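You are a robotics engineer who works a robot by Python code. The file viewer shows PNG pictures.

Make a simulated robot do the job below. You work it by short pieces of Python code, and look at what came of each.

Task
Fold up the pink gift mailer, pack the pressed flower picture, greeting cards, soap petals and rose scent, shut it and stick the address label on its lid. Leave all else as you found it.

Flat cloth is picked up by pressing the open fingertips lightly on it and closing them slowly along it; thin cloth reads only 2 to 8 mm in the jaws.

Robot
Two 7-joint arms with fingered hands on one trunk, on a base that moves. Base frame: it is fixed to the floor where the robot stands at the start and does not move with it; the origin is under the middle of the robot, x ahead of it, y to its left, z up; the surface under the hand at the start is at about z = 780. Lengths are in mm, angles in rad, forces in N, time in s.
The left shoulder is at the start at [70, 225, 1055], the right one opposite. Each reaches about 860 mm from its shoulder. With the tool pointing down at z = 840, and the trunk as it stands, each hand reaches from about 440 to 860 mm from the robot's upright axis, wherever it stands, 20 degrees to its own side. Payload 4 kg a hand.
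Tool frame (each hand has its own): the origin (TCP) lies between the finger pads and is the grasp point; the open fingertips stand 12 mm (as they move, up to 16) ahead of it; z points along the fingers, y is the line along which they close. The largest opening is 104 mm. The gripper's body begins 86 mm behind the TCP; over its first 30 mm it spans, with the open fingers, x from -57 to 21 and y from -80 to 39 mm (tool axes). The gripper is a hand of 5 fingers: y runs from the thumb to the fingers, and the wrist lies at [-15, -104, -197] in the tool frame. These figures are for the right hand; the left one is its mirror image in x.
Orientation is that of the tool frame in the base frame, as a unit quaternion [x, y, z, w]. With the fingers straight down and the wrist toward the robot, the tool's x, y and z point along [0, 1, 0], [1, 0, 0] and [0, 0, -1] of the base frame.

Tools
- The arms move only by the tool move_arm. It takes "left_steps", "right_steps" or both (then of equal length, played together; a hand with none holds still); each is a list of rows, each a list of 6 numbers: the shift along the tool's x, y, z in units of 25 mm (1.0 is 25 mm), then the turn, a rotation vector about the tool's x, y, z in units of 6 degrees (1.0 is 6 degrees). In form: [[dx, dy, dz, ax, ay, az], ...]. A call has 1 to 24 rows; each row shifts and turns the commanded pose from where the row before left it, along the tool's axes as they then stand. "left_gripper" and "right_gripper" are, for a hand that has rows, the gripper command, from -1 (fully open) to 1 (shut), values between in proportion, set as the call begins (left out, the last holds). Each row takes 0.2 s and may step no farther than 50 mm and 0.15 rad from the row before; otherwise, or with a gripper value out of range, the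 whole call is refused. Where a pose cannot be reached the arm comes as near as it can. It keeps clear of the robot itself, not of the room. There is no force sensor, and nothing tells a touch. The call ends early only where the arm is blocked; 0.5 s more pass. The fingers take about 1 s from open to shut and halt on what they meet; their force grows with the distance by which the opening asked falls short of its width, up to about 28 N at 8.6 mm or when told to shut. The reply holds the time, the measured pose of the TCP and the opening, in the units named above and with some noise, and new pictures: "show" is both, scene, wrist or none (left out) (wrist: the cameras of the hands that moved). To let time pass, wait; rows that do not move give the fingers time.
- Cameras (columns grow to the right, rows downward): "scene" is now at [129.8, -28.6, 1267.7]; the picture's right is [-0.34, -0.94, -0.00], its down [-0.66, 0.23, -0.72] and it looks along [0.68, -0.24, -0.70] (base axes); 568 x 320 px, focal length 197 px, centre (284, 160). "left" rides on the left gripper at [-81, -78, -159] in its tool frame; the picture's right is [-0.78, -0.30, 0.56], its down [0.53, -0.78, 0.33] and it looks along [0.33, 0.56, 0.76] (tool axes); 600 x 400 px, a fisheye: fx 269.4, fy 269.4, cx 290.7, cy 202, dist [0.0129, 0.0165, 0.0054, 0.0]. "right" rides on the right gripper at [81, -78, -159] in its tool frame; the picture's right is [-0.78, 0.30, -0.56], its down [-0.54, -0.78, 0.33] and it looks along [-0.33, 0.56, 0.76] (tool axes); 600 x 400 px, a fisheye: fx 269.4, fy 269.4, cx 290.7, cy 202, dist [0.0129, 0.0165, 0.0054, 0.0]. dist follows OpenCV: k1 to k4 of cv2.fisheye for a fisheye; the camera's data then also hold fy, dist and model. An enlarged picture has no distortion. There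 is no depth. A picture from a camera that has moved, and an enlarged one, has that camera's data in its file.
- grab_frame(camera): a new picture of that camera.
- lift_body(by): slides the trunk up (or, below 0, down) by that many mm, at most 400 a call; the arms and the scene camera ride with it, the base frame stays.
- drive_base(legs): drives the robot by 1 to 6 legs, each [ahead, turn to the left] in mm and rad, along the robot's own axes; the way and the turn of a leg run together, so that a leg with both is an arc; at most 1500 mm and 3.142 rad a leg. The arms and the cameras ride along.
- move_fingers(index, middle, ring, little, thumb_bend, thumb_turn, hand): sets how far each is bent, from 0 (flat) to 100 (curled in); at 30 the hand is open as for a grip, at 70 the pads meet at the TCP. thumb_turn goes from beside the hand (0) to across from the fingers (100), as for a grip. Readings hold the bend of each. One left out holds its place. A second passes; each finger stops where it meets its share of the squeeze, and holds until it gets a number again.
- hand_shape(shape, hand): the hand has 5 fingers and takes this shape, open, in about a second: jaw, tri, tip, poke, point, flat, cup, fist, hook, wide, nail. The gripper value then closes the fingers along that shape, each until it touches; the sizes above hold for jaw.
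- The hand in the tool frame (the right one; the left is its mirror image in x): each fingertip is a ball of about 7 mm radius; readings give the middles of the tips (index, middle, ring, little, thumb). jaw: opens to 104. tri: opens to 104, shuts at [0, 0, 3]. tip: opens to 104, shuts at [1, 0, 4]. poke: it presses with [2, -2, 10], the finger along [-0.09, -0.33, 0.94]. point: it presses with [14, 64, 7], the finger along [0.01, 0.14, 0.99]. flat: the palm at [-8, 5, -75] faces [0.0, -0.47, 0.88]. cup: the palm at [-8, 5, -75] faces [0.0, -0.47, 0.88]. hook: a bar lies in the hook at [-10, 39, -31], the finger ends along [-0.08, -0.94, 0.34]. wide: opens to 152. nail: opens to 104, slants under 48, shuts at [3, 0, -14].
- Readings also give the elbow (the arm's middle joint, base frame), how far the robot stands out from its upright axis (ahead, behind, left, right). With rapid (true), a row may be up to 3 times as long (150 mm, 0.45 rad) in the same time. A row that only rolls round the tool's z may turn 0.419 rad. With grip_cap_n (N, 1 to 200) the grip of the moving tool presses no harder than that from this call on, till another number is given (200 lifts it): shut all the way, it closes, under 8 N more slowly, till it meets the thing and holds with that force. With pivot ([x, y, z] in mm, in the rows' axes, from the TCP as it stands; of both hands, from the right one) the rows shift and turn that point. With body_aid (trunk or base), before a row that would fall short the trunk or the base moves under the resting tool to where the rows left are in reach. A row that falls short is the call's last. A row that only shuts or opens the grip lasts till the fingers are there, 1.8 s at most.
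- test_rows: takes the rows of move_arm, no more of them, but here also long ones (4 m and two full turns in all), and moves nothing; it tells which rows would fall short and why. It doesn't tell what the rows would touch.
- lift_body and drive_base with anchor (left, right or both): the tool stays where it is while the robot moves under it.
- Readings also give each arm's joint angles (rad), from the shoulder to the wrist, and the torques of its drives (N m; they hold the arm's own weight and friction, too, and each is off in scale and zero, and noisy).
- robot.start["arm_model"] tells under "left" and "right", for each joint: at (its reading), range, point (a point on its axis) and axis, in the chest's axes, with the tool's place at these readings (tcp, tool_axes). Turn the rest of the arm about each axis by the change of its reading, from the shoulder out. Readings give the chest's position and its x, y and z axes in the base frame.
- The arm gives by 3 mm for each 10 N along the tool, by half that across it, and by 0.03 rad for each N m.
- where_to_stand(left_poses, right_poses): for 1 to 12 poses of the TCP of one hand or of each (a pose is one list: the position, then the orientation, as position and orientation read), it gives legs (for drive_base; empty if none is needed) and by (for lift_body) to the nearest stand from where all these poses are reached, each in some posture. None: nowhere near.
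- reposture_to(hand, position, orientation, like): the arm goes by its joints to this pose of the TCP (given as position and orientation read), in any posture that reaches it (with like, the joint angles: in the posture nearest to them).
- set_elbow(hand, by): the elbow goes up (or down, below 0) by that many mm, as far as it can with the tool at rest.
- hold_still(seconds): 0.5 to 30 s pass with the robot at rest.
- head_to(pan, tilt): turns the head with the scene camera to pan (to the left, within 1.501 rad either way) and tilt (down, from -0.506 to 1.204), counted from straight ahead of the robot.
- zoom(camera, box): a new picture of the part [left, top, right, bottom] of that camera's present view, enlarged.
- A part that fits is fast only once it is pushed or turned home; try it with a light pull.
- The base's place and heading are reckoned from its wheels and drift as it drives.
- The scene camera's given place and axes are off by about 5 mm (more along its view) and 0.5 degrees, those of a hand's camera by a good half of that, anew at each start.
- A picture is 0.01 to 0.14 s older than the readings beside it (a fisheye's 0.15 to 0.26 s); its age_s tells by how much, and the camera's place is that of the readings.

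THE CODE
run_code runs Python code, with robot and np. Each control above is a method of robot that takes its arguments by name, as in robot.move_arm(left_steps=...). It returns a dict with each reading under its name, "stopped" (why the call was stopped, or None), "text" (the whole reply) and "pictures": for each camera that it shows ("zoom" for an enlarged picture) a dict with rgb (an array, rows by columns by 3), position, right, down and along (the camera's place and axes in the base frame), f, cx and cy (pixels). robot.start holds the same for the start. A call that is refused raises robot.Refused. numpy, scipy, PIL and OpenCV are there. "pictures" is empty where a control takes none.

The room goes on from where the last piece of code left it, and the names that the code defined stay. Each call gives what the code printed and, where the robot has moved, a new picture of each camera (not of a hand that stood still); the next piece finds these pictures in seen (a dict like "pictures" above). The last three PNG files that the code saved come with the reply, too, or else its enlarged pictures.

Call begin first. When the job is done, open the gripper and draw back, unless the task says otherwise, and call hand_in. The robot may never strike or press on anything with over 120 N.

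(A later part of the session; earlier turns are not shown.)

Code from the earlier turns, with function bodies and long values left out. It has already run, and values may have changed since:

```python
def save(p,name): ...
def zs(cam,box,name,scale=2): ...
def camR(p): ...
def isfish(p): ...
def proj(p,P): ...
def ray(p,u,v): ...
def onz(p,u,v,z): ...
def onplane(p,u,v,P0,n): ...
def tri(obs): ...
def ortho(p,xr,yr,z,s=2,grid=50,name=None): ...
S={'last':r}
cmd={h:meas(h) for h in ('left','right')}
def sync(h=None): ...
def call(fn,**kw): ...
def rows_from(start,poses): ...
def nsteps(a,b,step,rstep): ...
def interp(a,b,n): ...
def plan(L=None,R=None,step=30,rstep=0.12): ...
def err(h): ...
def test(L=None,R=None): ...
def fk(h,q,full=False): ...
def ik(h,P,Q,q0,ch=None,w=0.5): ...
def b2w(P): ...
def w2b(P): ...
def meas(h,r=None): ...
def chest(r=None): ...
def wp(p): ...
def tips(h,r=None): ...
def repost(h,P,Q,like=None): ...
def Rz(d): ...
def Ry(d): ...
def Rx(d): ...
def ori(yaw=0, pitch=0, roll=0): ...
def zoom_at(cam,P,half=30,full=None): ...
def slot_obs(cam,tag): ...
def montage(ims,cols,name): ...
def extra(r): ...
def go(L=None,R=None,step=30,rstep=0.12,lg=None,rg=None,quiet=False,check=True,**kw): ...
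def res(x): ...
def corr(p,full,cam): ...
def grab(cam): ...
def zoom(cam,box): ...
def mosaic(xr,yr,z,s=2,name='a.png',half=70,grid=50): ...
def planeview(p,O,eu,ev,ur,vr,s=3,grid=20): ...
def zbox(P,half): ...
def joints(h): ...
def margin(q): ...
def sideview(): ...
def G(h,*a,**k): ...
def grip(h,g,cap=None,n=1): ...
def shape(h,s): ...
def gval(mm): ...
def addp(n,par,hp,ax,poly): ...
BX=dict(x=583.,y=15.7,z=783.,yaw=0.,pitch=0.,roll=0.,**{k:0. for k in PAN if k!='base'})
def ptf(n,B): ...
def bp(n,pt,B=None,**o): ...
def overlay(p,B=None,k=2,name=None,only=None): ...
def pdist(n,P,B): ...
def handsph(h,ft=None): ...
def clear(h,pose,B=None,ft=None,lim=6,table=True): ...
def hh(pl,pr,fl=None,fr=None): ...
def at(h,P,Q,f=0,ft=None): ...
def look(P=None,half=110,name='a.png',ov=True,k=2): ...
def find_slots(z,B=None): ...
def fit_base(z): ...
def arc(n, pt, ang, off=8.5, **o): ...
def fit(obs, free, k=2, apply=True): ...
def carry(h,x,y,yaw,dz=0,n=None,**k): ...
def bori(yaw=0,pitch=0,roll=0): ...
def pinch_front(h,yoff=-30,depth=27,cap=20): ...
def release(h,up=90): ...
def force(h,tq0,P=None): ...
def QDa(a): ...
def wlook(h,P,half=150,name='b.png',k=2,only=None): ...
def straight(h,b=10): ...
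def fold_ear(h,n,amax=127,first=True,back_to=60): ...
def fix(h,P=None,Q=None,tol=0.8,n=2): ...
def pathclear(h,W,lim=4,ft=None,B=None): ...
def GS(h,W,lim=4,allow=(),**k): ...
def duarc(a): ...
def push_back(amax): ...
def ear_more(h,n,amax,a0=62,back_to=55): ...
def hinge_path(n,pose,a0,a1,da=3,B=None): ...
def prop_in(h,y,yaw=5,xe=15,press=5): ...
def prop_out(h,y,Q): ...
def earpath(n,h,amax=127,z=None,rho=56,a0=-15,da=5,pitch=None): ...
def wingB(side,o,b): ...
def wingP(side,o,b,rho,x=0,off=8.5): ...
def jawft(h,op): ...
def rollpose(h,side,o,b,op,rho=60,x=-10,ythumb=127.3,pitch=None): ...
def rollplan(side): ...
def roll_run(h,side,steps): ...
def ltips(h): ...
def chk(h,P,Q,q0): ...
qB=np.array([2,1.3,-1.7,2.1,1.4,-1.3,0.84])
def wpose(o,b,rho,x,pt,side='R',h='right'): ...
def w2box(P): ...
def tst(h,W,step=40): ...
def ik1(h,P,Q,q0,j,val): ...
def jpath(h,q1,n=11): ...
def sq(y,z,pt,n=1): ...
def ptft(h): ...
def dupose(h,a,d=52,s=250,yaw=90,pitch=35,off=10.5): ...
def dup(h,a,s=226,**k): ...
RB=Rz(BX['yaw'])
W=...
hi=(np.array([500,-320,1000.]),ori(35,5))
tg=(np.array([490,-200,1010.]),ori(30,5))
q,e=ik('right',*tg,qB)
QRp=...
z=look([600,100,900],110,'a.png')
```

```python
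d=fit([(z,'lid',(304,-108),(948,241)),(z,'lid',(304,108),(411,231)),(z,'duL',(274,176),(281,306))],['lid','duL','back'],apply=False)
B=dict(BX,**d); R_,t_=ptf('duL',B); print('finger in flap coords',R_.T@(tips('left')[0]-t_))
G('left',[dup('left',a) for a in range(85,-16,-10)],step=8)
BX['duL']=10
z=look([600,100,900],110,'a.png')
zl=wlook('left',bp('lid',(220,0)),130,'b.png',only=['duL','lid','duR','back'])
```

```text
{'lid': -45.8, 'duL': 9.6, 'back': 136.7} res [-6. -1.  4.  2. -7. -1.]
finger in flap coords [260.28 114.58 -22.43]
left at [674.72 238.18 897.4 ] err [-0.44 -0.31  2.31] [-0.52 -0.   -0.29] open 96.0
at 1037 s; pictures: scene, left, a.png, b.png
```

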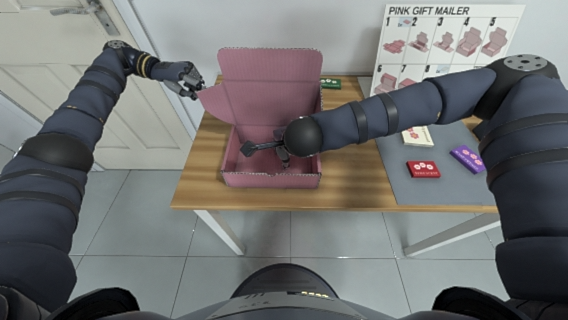

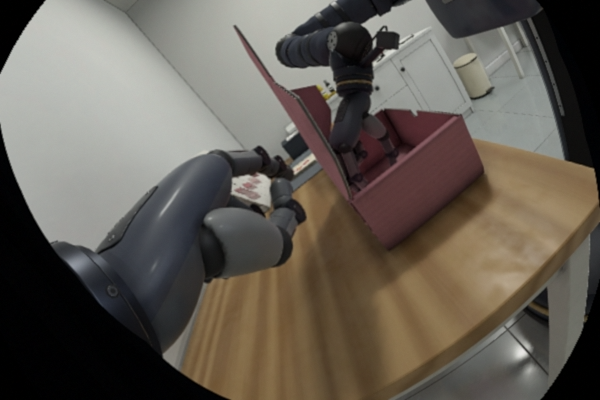

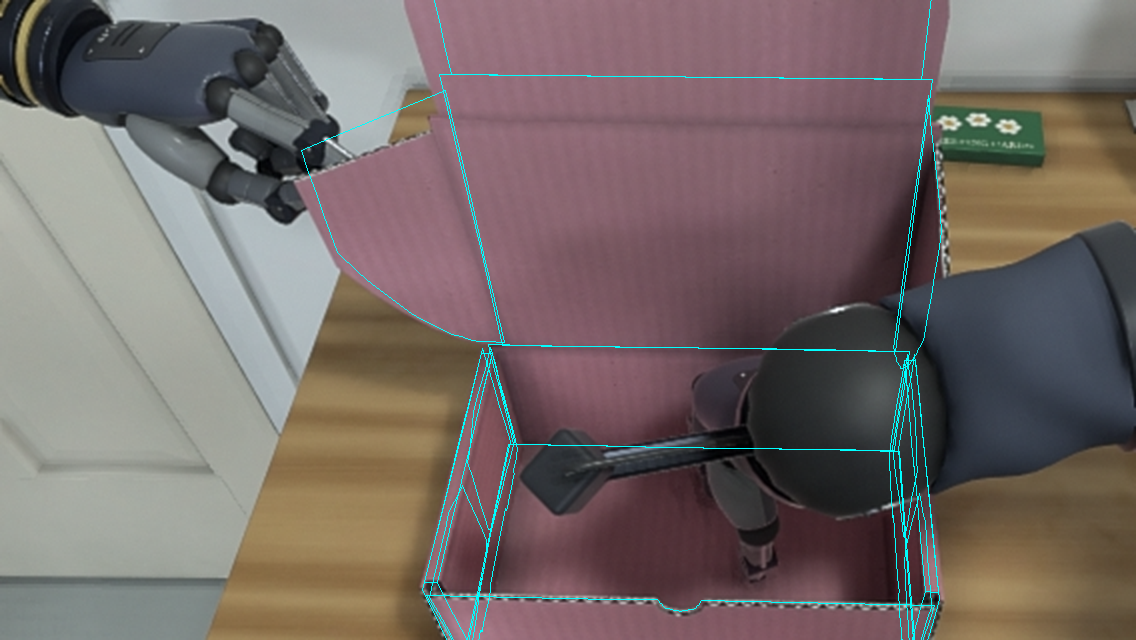

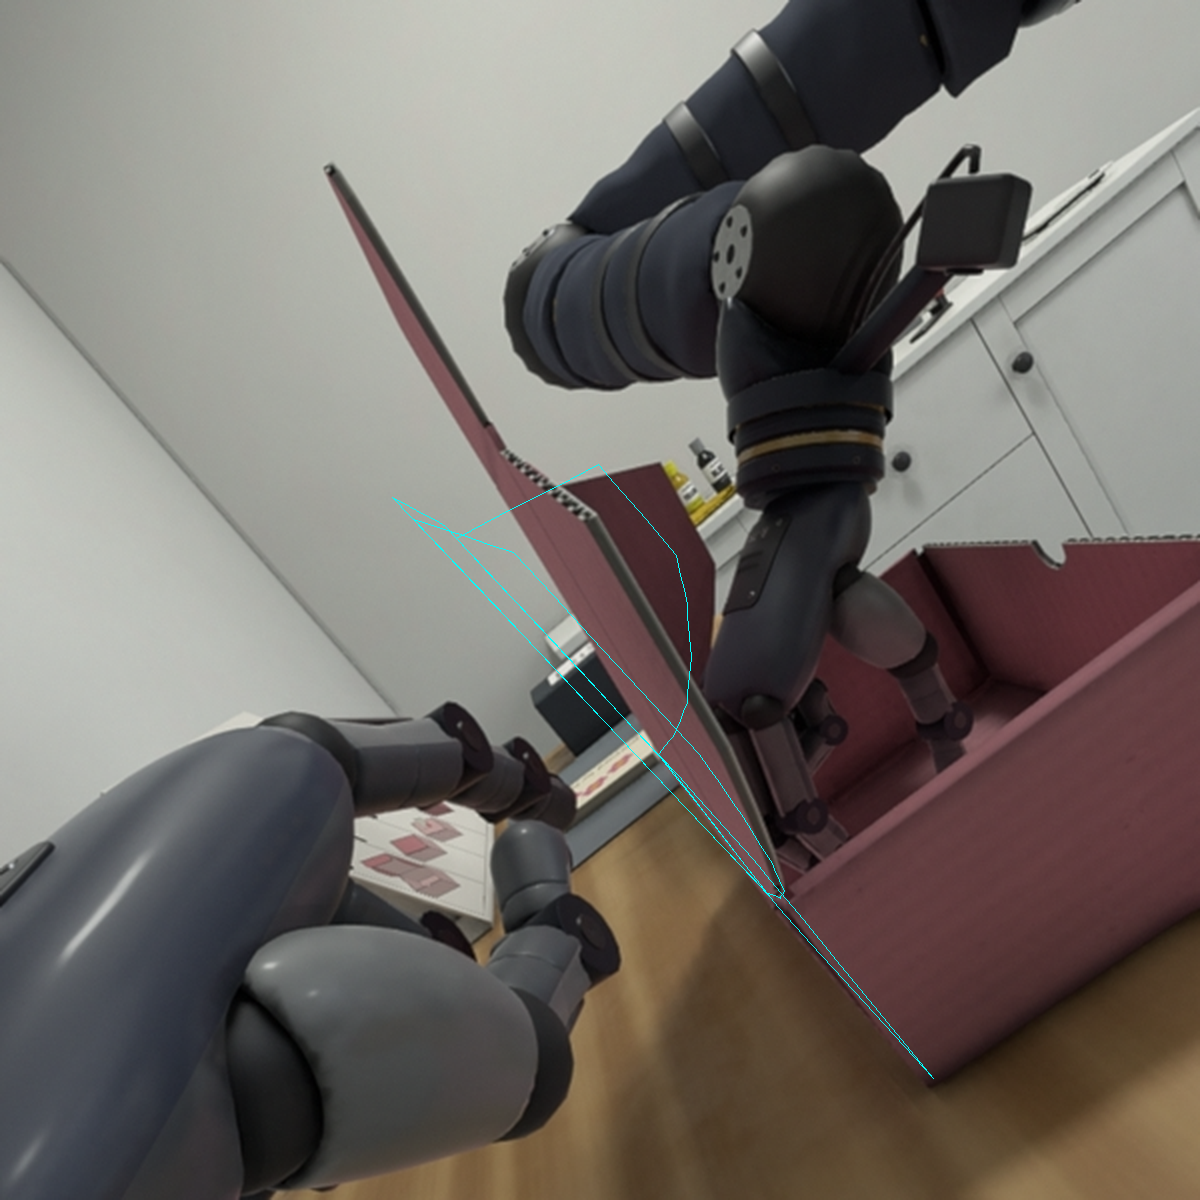

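```python
fit([(z,'lid',(304,-108),(940,122)),(z,'lid',(304,108),(429,117)),(z,'duL',(274,176),(293,183))],['lid','duL'])
ftR=np.array(S['last']['right_fingertips'])
for yw,pt,xe in ((15,0,19),(25,0,20),(30,0,22),(15,-8,18),(25,-6,20),(25,-10,20),(15,-12,18)):
    print(yw,pt,xe,{k:v for k,v in clear('right',(bp('base',(xe,-25,8-pt*0.5)),bori(yw,pt)),dict(BX,lid=0),lim=15).items() if not k.startswith(('base','table'))})
```

```text
{'lid': 10.7, 'duL': 6.3} res [-0. -0. -5. -1. -4. -1.]
15 0 19 {'back:f0': 10.3, 'back:f1': 2.6, 'lid:f1': 13.4}
25 0 20 {'back:f0': 13.7, 'back:f1': 3.0, 'back:palm': 14.7, 'lid:f2': 14.6, 'lid:f1': 13.3, 'lid:f3': 14.8, 'lid:palm': 10.6}
30 0 22 {'back:f2': 13.9, 'back:f0': 14.3, 'back:f1': 2.2, 'back:f3': 12.6, 'back:palm': 11.4, 'lid:f2': 11.7, 'lid:f1': 12.2, 'lid:f3': 10.3, 'lid:palm': 6.5}
15 -8 18 {'back:f2': 10.7, 'back:f0': 6.6, 'back:f1': -1.1, 'back:f3': 14.8, 'back:palm': 11.1, 'lid:f2': 8.5, 'lid:f1': 7.0, 'lid:f3': 11.7, 'lid:palm': 6.0}
25 -6 20 {'back:f2': 9.6, 'back:f0': 10.3, 'back:f1': -0.4, 'back:f3': 10.2, 'back:palm': 8.6, 'lid:f2': 7.0, 'lid:f1': 8.0, 'lid:f3': 7.0, 'lid:palm': 2.5}
25 -10 20 {'back:f2': 5.3, 'back:f0': 8.3, 'back:f1': -2.4, 'back:f3': 6.0, 'back:palm': 4.9, 'lid:f2': 2.2, 'lid:f1': 4.2, 'lid:f3': 1.9, 'lid:palm': -2.8}
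15 -12 18 {'back:f2': 6.0, 'back:f0': 4.5, 'back:f1': -3.1, 'back:f3': 10.1, 'back:palm': 6.7, 'lid:f2': 3.5, 'lid:f0': 11.0, 'lid:f1': 2.5, 'lid:f3': 6.3, 'lid:palm': 0.5}
at 1037 s; pictures: none, as the robot has not moved
```

```python
GS('left',[dup('left',-22)],step=10)
Q2=bori(27,-8)
tq=np.array(S['last']['right_joint torques'])
G('right',[(bp('base',(13,-25,20)),QRp)],step=5); tq=np.array(S['last']['right_joint torques'])
G('right',[(bp('base',(15,-25,21)),Q2),(bp('base',(17,-25,19)),Q2)],step=3,rstep=0.04); fix('right')
G('right',[(bp('base',(17,-25,8)),Q2)],step=3); print(force('right',tq))
BX['lid']=2
z=look([600,100,900],110,'a.png')
zl=wlook('left',bp('lid',(220,0)),130,'b.png',only=['duL','lid','duR','back'])
```

```text
left at [663.83 236.06 902.2 ] err [-2.2   0.46  2.25] [-0.41  0.01 -0.3 ] open 96.0
right at [552.08  11.27 804.  ] err [-0.92 -1.68  1.  ] [-0.1  -0.21 -0.06] open 47.8
right at [555.84  12.4  802.5 ] err [-1.15 -0.5   0.5 ] [-0.05 -0.26  0.13] open 47.0
right at [557.26  13.14 798.1 ] err [0.27 0.25 7.1 ] [ 0.58 -0.86  0.11] open 46.8
[ -0.09  -0.78 -12.74]
at 1043 s; pictures: scene, right, left, a.png, b.png
```

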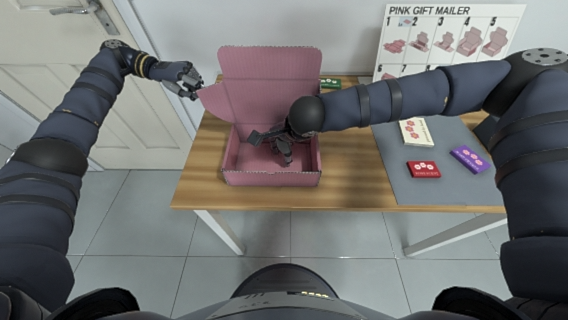

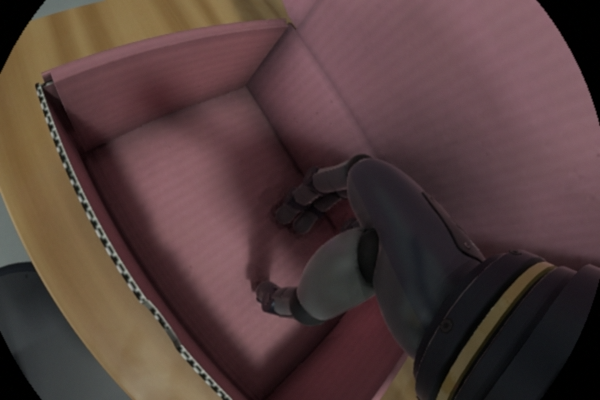

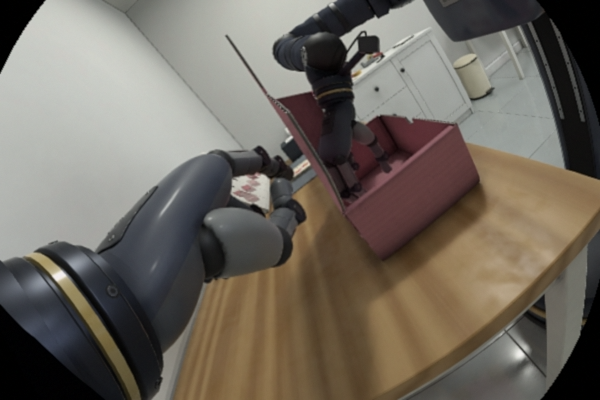

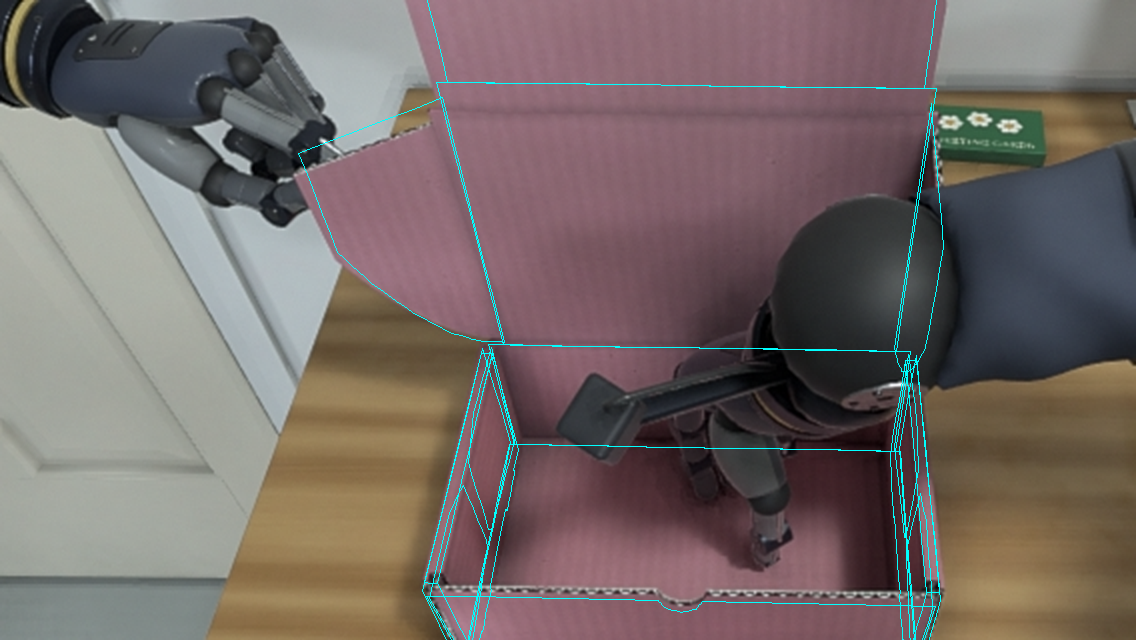

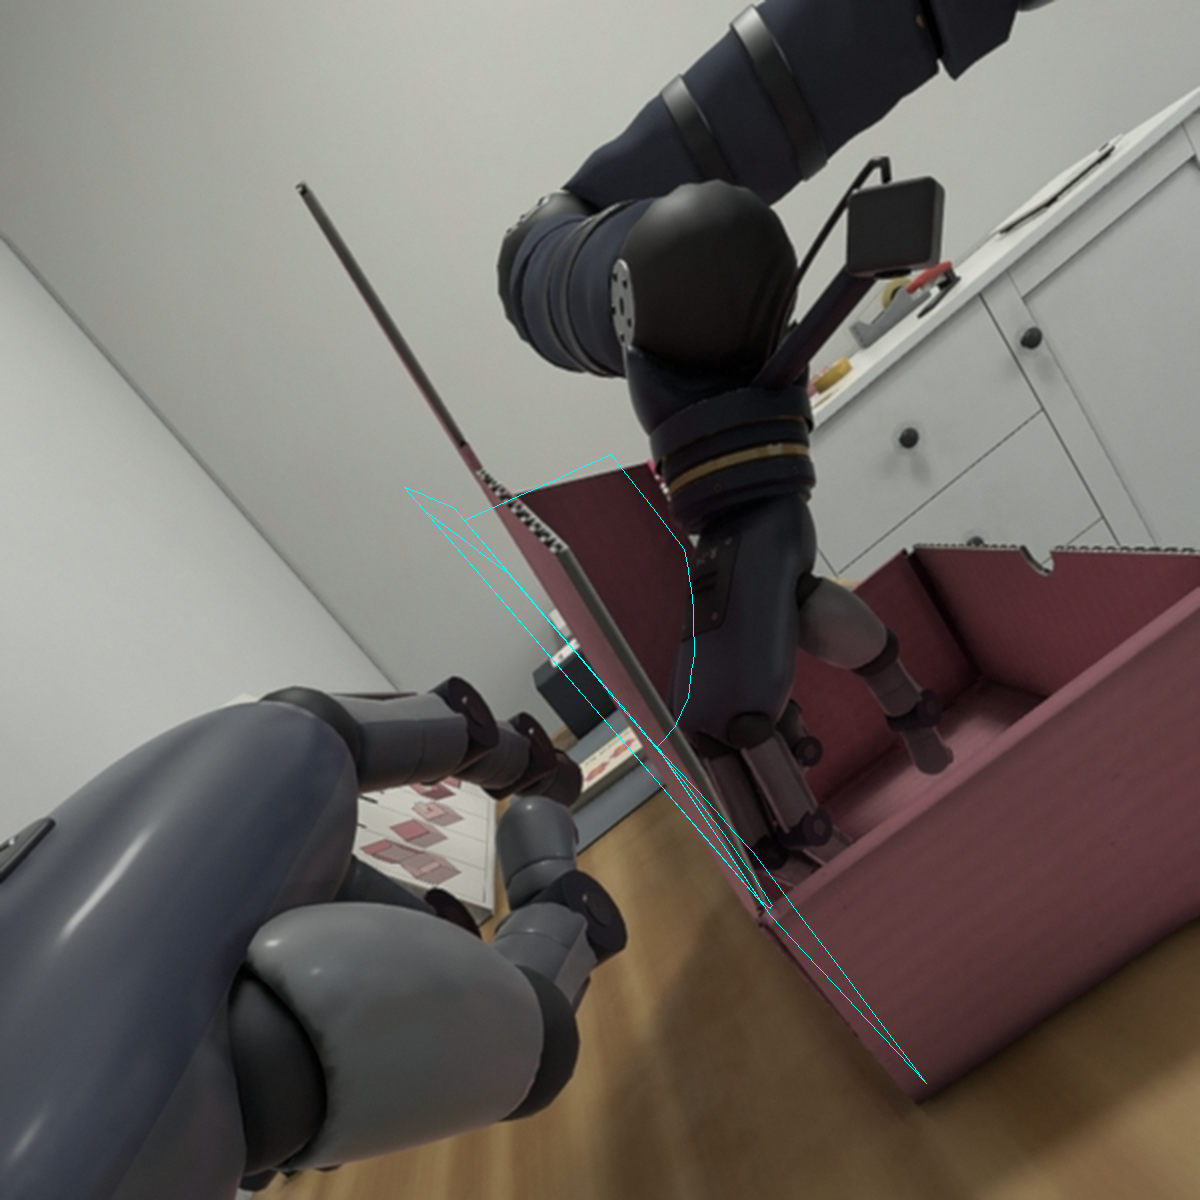

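```python
fit([(z,'lid',(304,-108),(939,113)),(z,'lid',(304,108),(430,109)),(z,'duL',(274,176),(295,177)),(z,'front',(-155,116),(430,588)),(z,'front',(-155,-116),(936,595)),(zl,'duL',(274,176),(563,550)),(zl,'base',(77.5,119.5),(919,1102))],['x','y','lid','duL'])
RB=Rz(BX['yaw']); print(clear('right',meas('right'),lim=6))
G('left',[dup('left',a,d=56) for a in range(-15,51,5)],step=6)
BX['duL']=50
z=look([600,100,900],110,'a.png')
zl=wlook('left',bp('lid',(220,0)),130,'b.png',only=['duL','lid','duR','back'])
```

```text
{'x': 545.1, 'y': 37.8, 'lid': 10.7, 'duL': 4.6} res [ 2.  2. -2. -1. -2. -5. -2. -1.  1.  2. -5. -9. -5.  0.]
{'base:f0': 0.5, 'base:f1': -0.1, 'lid:palm': 4.1, 'table:f1': 1.4}
left at [597.86 237.16 894.5 ] err [-0.57  0.35  2.11] [-0.37  0.31  0.05] open 0.1
at 1047 s; pictures: scene, left, a.png, b.png
```

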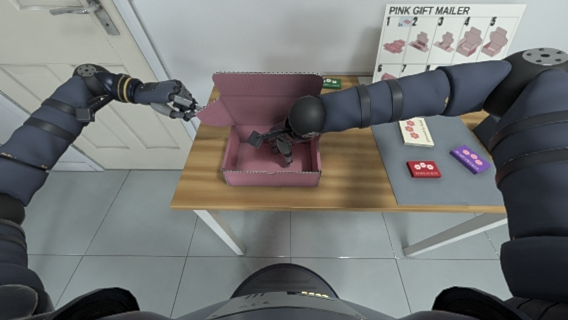

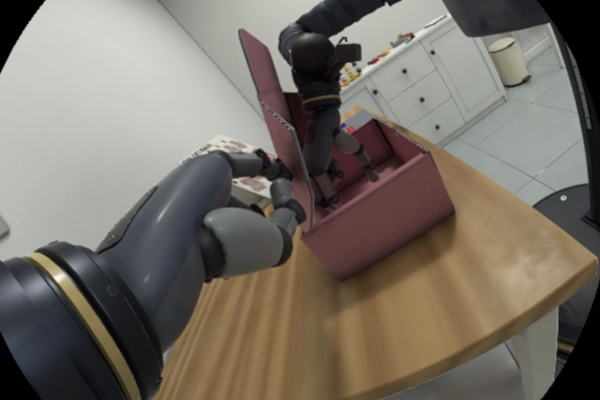

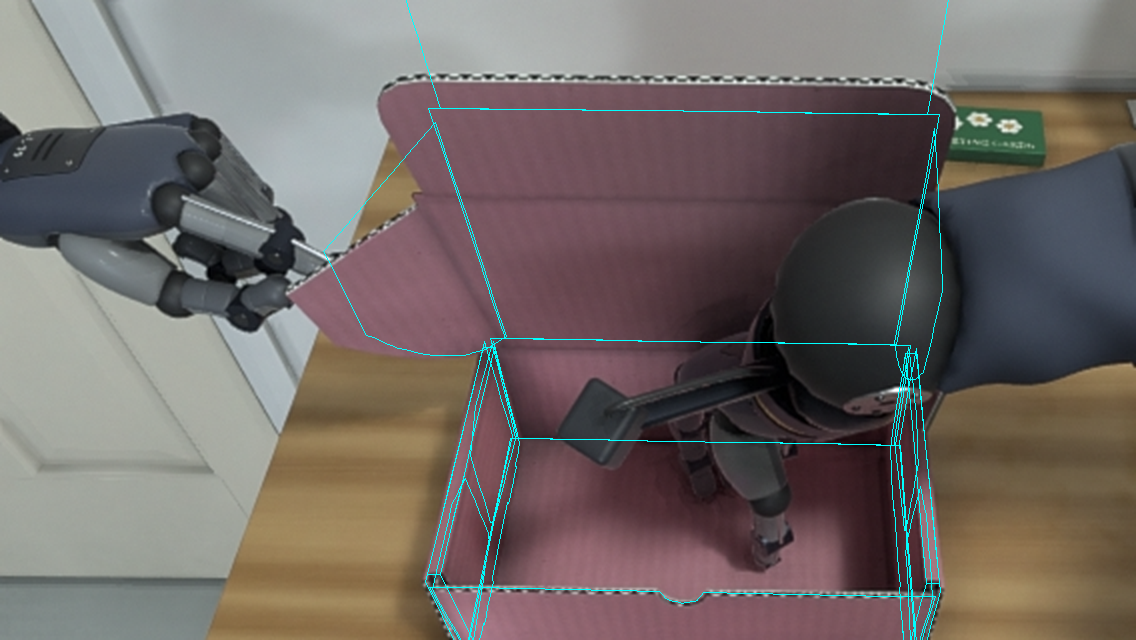

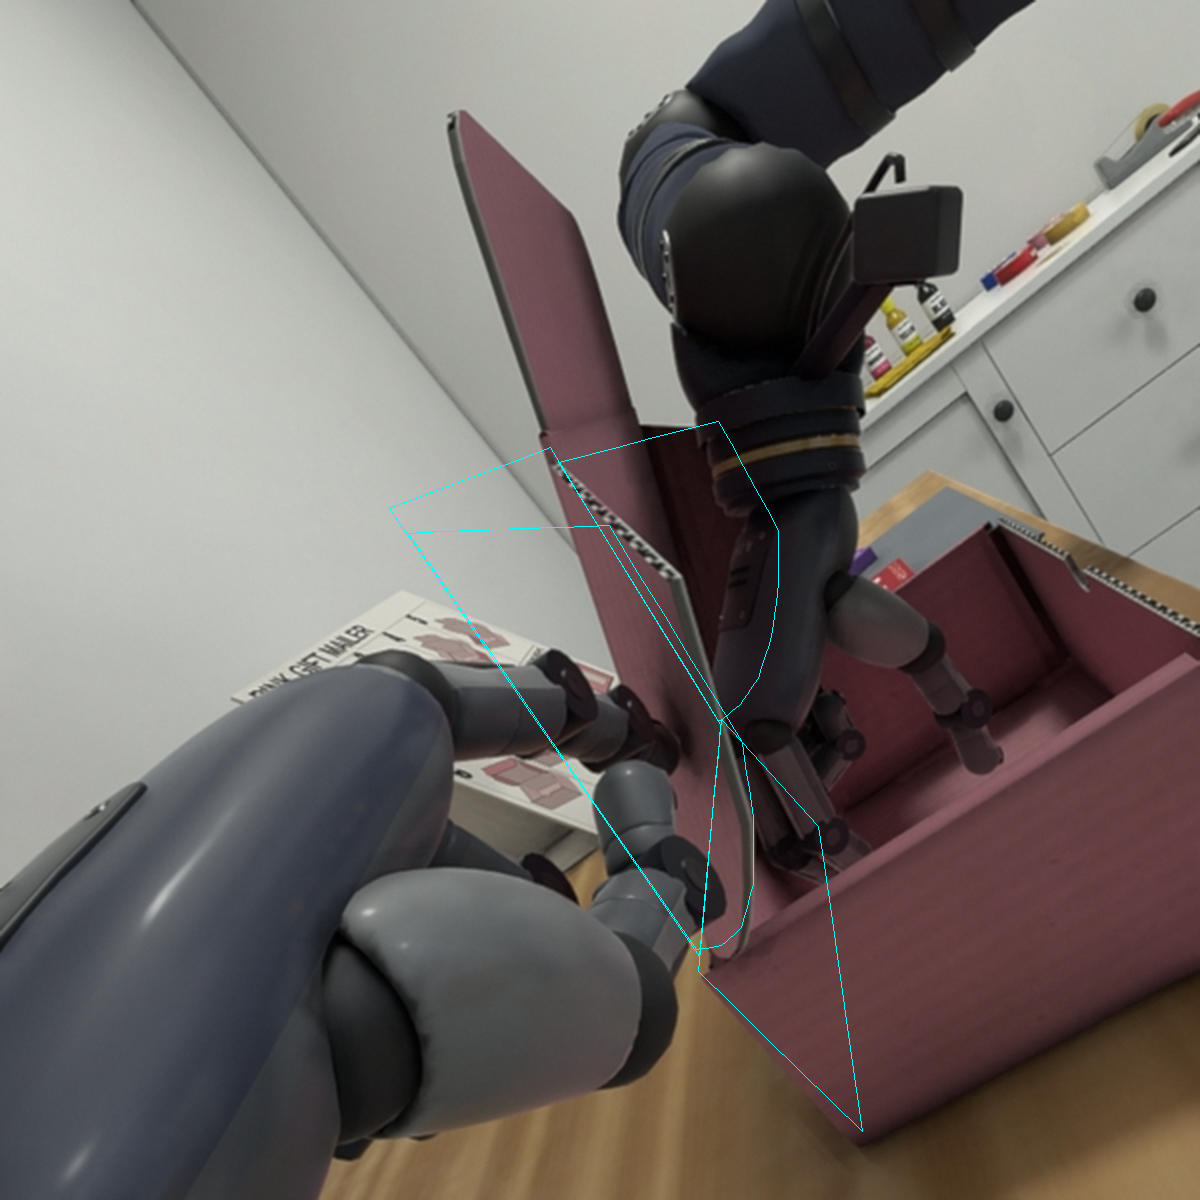

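```python
G('left',[dup('left',a,d=56) for a in range(40,-41,-10)],step=8)
pf=bp('base',(0,0))+RB.apply([0,0,0]); ft=np.array(S['last']['right_fingertips']); o=ft[[0,1]].mean(0)
Pf=cmd['right'][0]+cmd['right'][1].apply(o)
Q3=bori(27,-14)
G('right',[(Pf-Q3.apply(o),Q3)],step=2,rstep=0.02)
BX.update(lid=2,duL=8)
z=look([600,100,900],110,'a.png')
zl=wlook('left',bp('lid',(220,0)),130,'b.png',only=['duL','lid','duR','back'])
```

```text
left at [685.03 225.38 905.3 ] err [-0.75 -2.15  3.58] [-0.37 -0.03 -0.02] open 0.1
right at [557.73  13.57 799.9 ] err [-0.16  0.23  5.78] [ 0.56 -1.47  0.14] open 47.0
at 1053 s; pictures: scene, right, left, a.png, b.png
```

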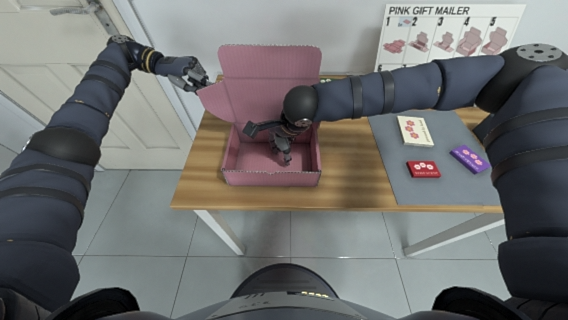

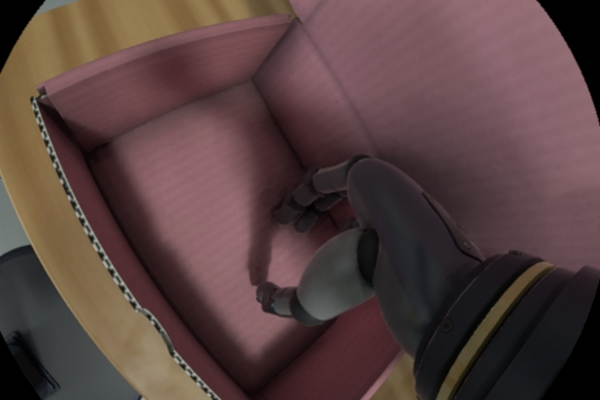

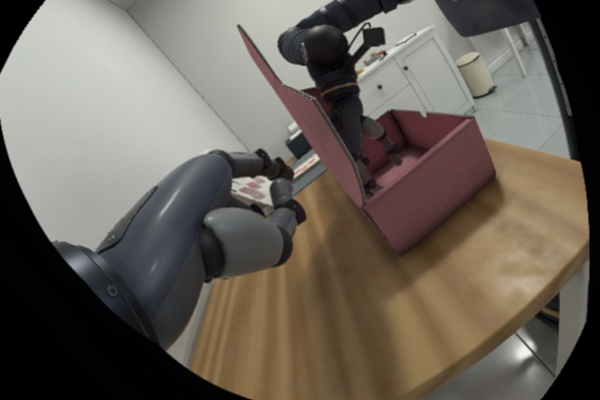

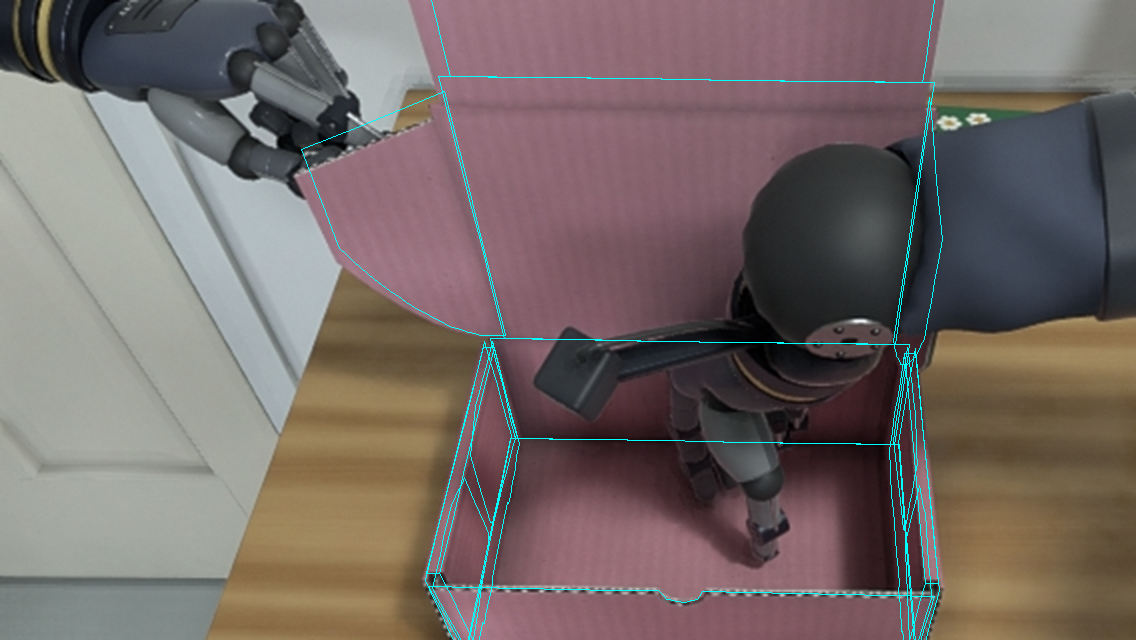

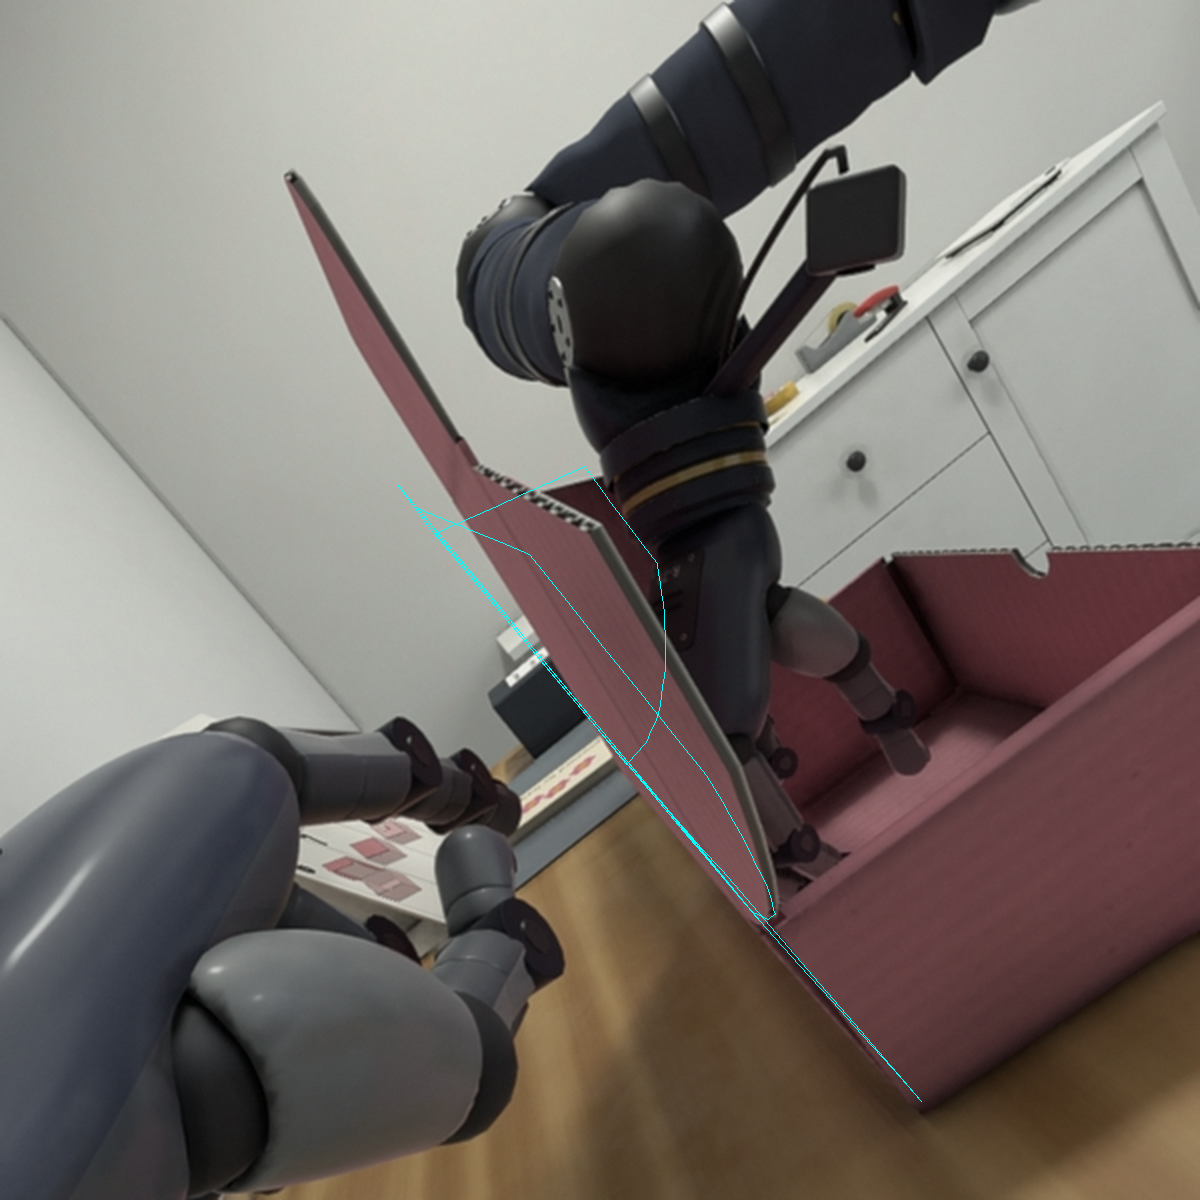

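```python
fit([(z,'lid',(304,-108),(938,110)),(z,'lid',(304,108),(430,105)),(z,'duL',(274,176),(295,176)),(z,'front',(-155,116),(430,588)),(z,'front',(-155,-116),(936,595)),(zl,'duL',(274,176),(597,528)),(zl,'base',(77.5,119.5),(922,1108))],['x','y','lid','duL'])
RB=Rz(BX['yaw'])
def dl(a,lid=None,s=200,d=49):
    l0=BX['lid']
    if lid is not None: BX['lid']=lid
    p=dup('left',a,s=s,d=d); BX['lid']=l0; return p
for a in (10,45,70,90,130): print(a,clear('left',dl(a),dict(BX,duL=a),lim=6),hh(dl(a),cmd['right']))
GS('left',[dl(-25)],step=10); fix('left')
G('left',[dl(a,lid=np.interp(a,[5,35],[BX['lid'],BX['lid']+8])) for a in range(-15,46,5)],step=6)
BX['duL']=45; lid0=BX['lid']; BX['lid']=lid0+8
z=look([600,100,900],110,'a.png')
zl=wlook('left',bp('lid',(220,0)),130,'b.png',only=['duL','lid','duR','back'])
```

```text
{'x': 545.8, 'y': 37.3, 'lid': 10.2, 'duL': 4.9} res [  2.   2.  -1.   0.  -0.  -6.  -1.  -3.   1.  -0.  -7. -13.  -1.   4.]
10 {'duL:f0': 0.8} (138, 'f0', 'f0')
45 {'duL:f0': 0.4} (126, 'f0', 'palm')
70 {'duL:f0': -0.0} (111, 'f0', 'palm')
90 {'duL:f0': -0.4} (96, 'f0', 'palm')
130 {'duL:f0': -1.0} (64, 'f0', 'palm')
left at [675.79 229.9  875.  ] err [-0.2  -0.64  0.95] [-0.37 -0.06 -0.13] open 0.1
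left at [607.76 234.35 861.1 ] err [ 0.89  0.37 -1.72] [-0.27  0.01  0.44] open 0.1
at 1059 s; pictures: scene, left, a.png, b.png
```

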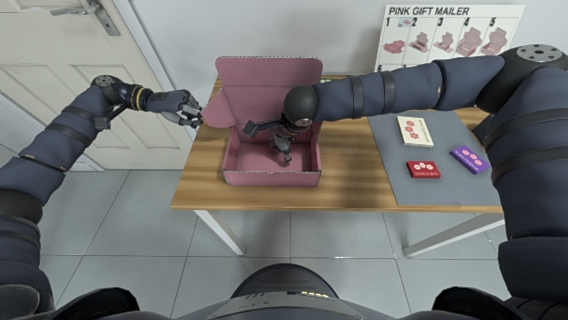

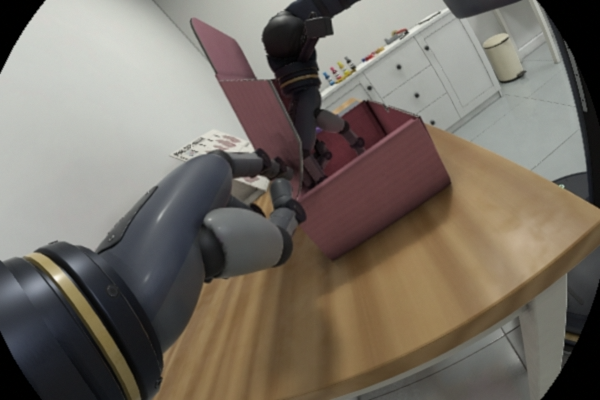

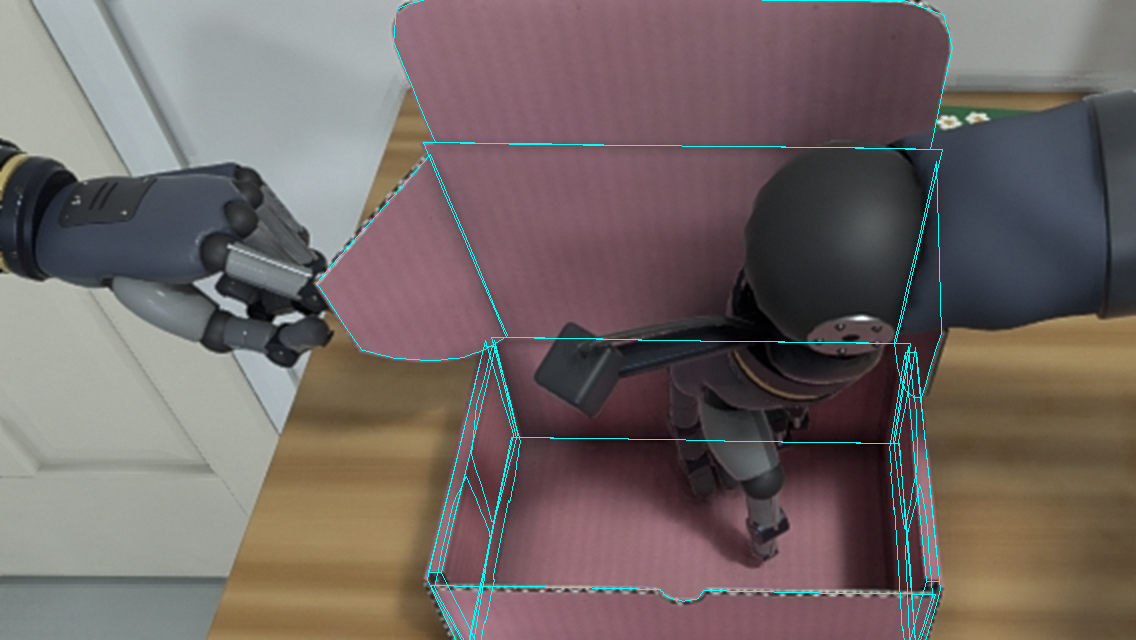

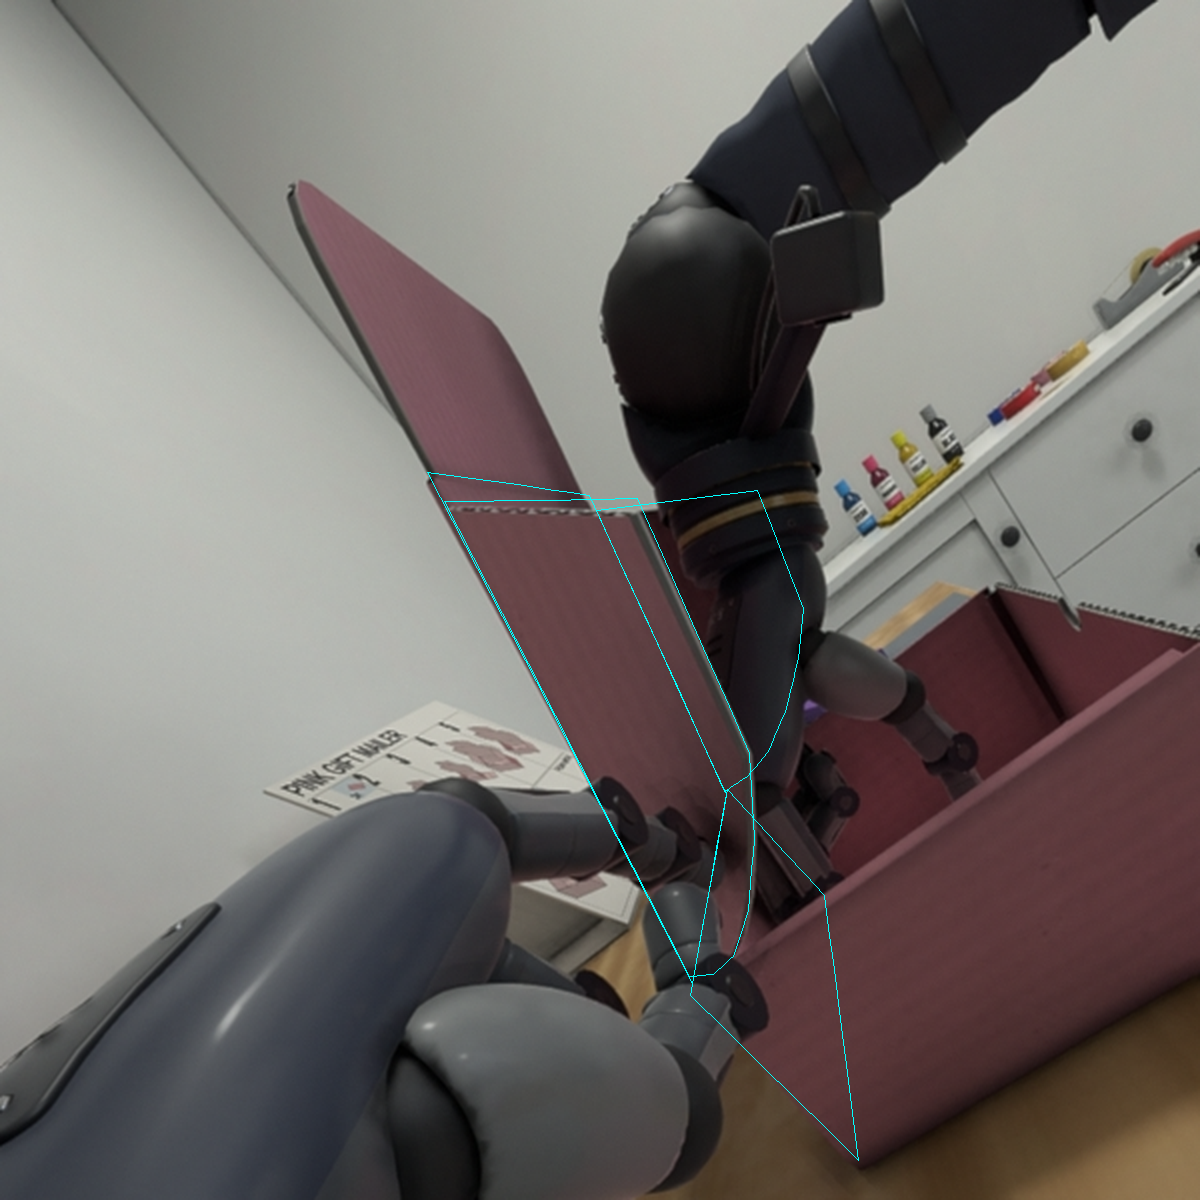

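```python
for a in (90,110,133): print(a,{k:v for k,v in clear('right',meas('right'),dict(BX,duL=a,lid=12),lim=40).items() if k.startswith('duL')})
lf=lambda a: np.interp(a,[45,70,95,130],[18,16,11,4])
G('left',[dl(a,lid=lf(a)) for a in range(50,96,5)],step=6)
BX.update(duL=95,lid=11)
z=look([600,100,900],110,'a.png')
zl=wlook('left',bp('lid',(220,60)),130,'b.png',only=['duL','lid','duR','back'])
```

```text
90 {}
110 {}
133 {}
left at [578.95 201.01 863.2 ] err [ 0.88  0.7  -1.67] [ 0.09 -0.33  0.23] open 0.1
at 1062 s; pictures: scene, left, a.png, b.png
```

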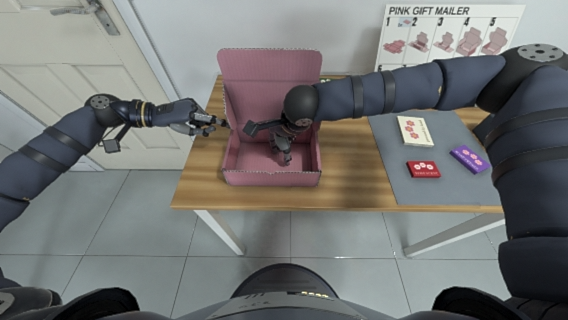

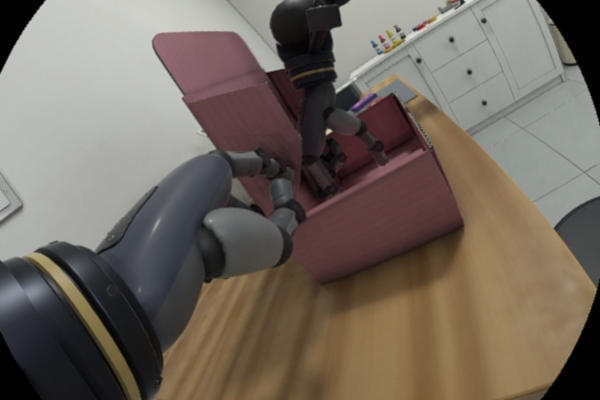

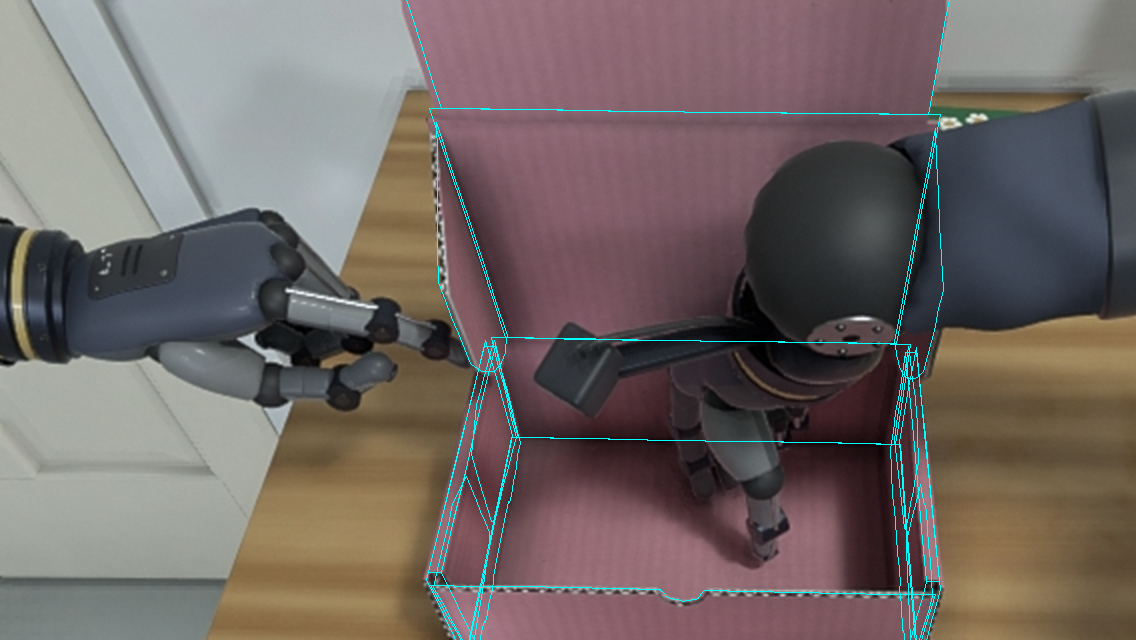

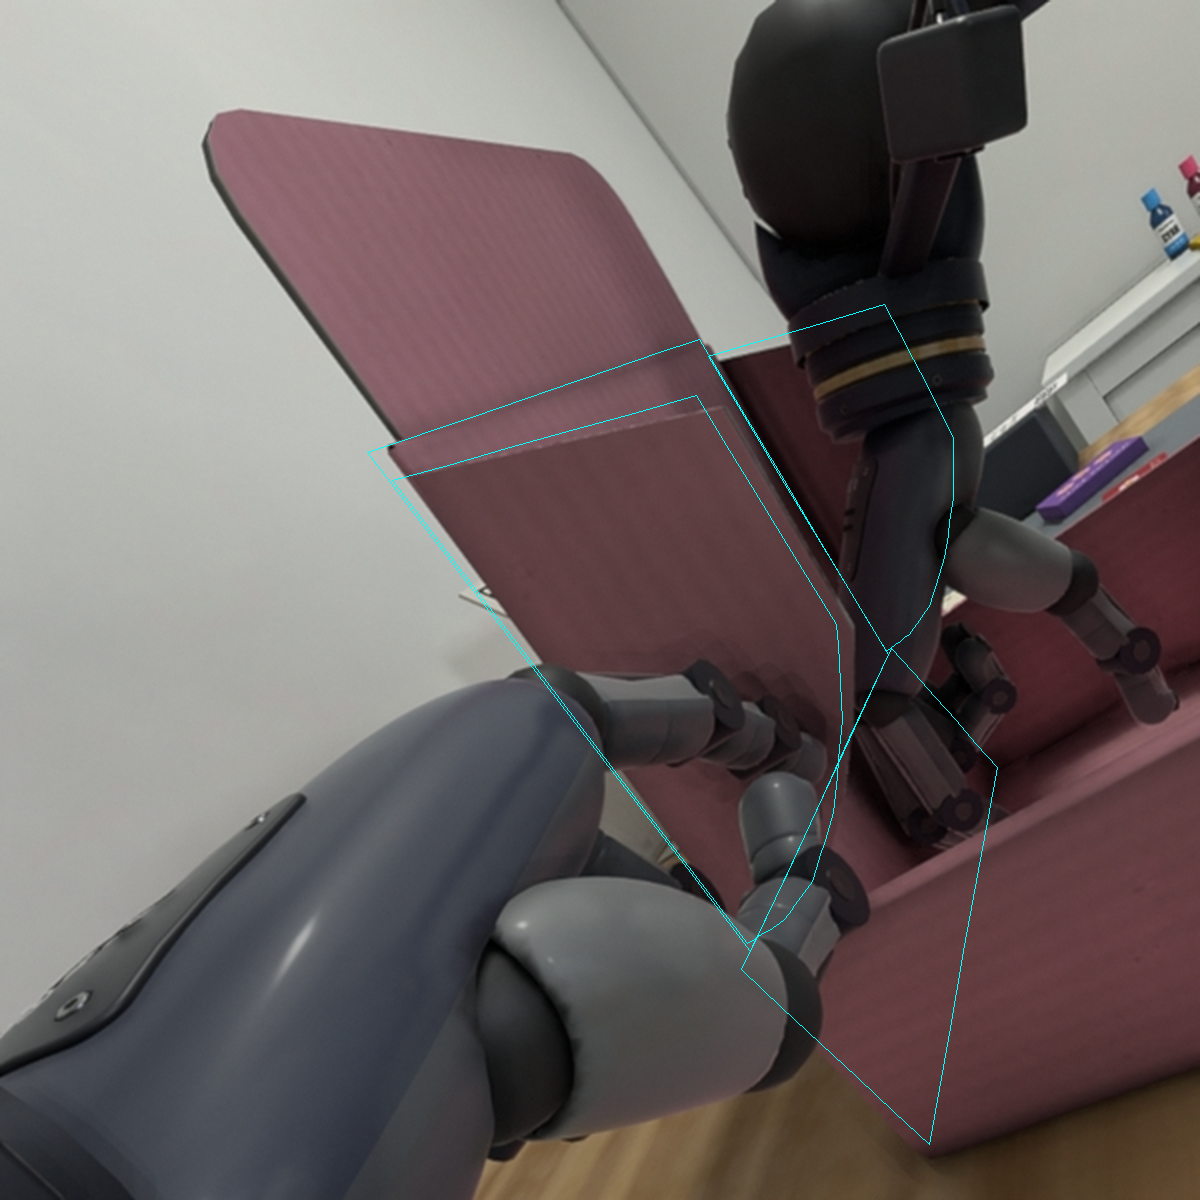

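```python
lf=lambda a: np.interp(a,[95,133],[11,0])
G('left',[dl(a,lid=lf(a),s=np.interp(a,[95,133],[200,208])) for a in (100,105,110,115,120,125,130,133)],step=5)
BX.update(duL=133,lid=0)
z=look([600,100,900],110,'a.png')
zl=wlook('left',bp('lid',(220,60)),130,'b.png',only=['duL','lid','duR','back'])
```

```text
left at [581.1  170.21 881.9 ] err [ 0.34  2.23 -0.12] [-0.4  -0.39  0.02] open 96.1
at 1064 s; pictures: scene, left, a.png, b.png
```

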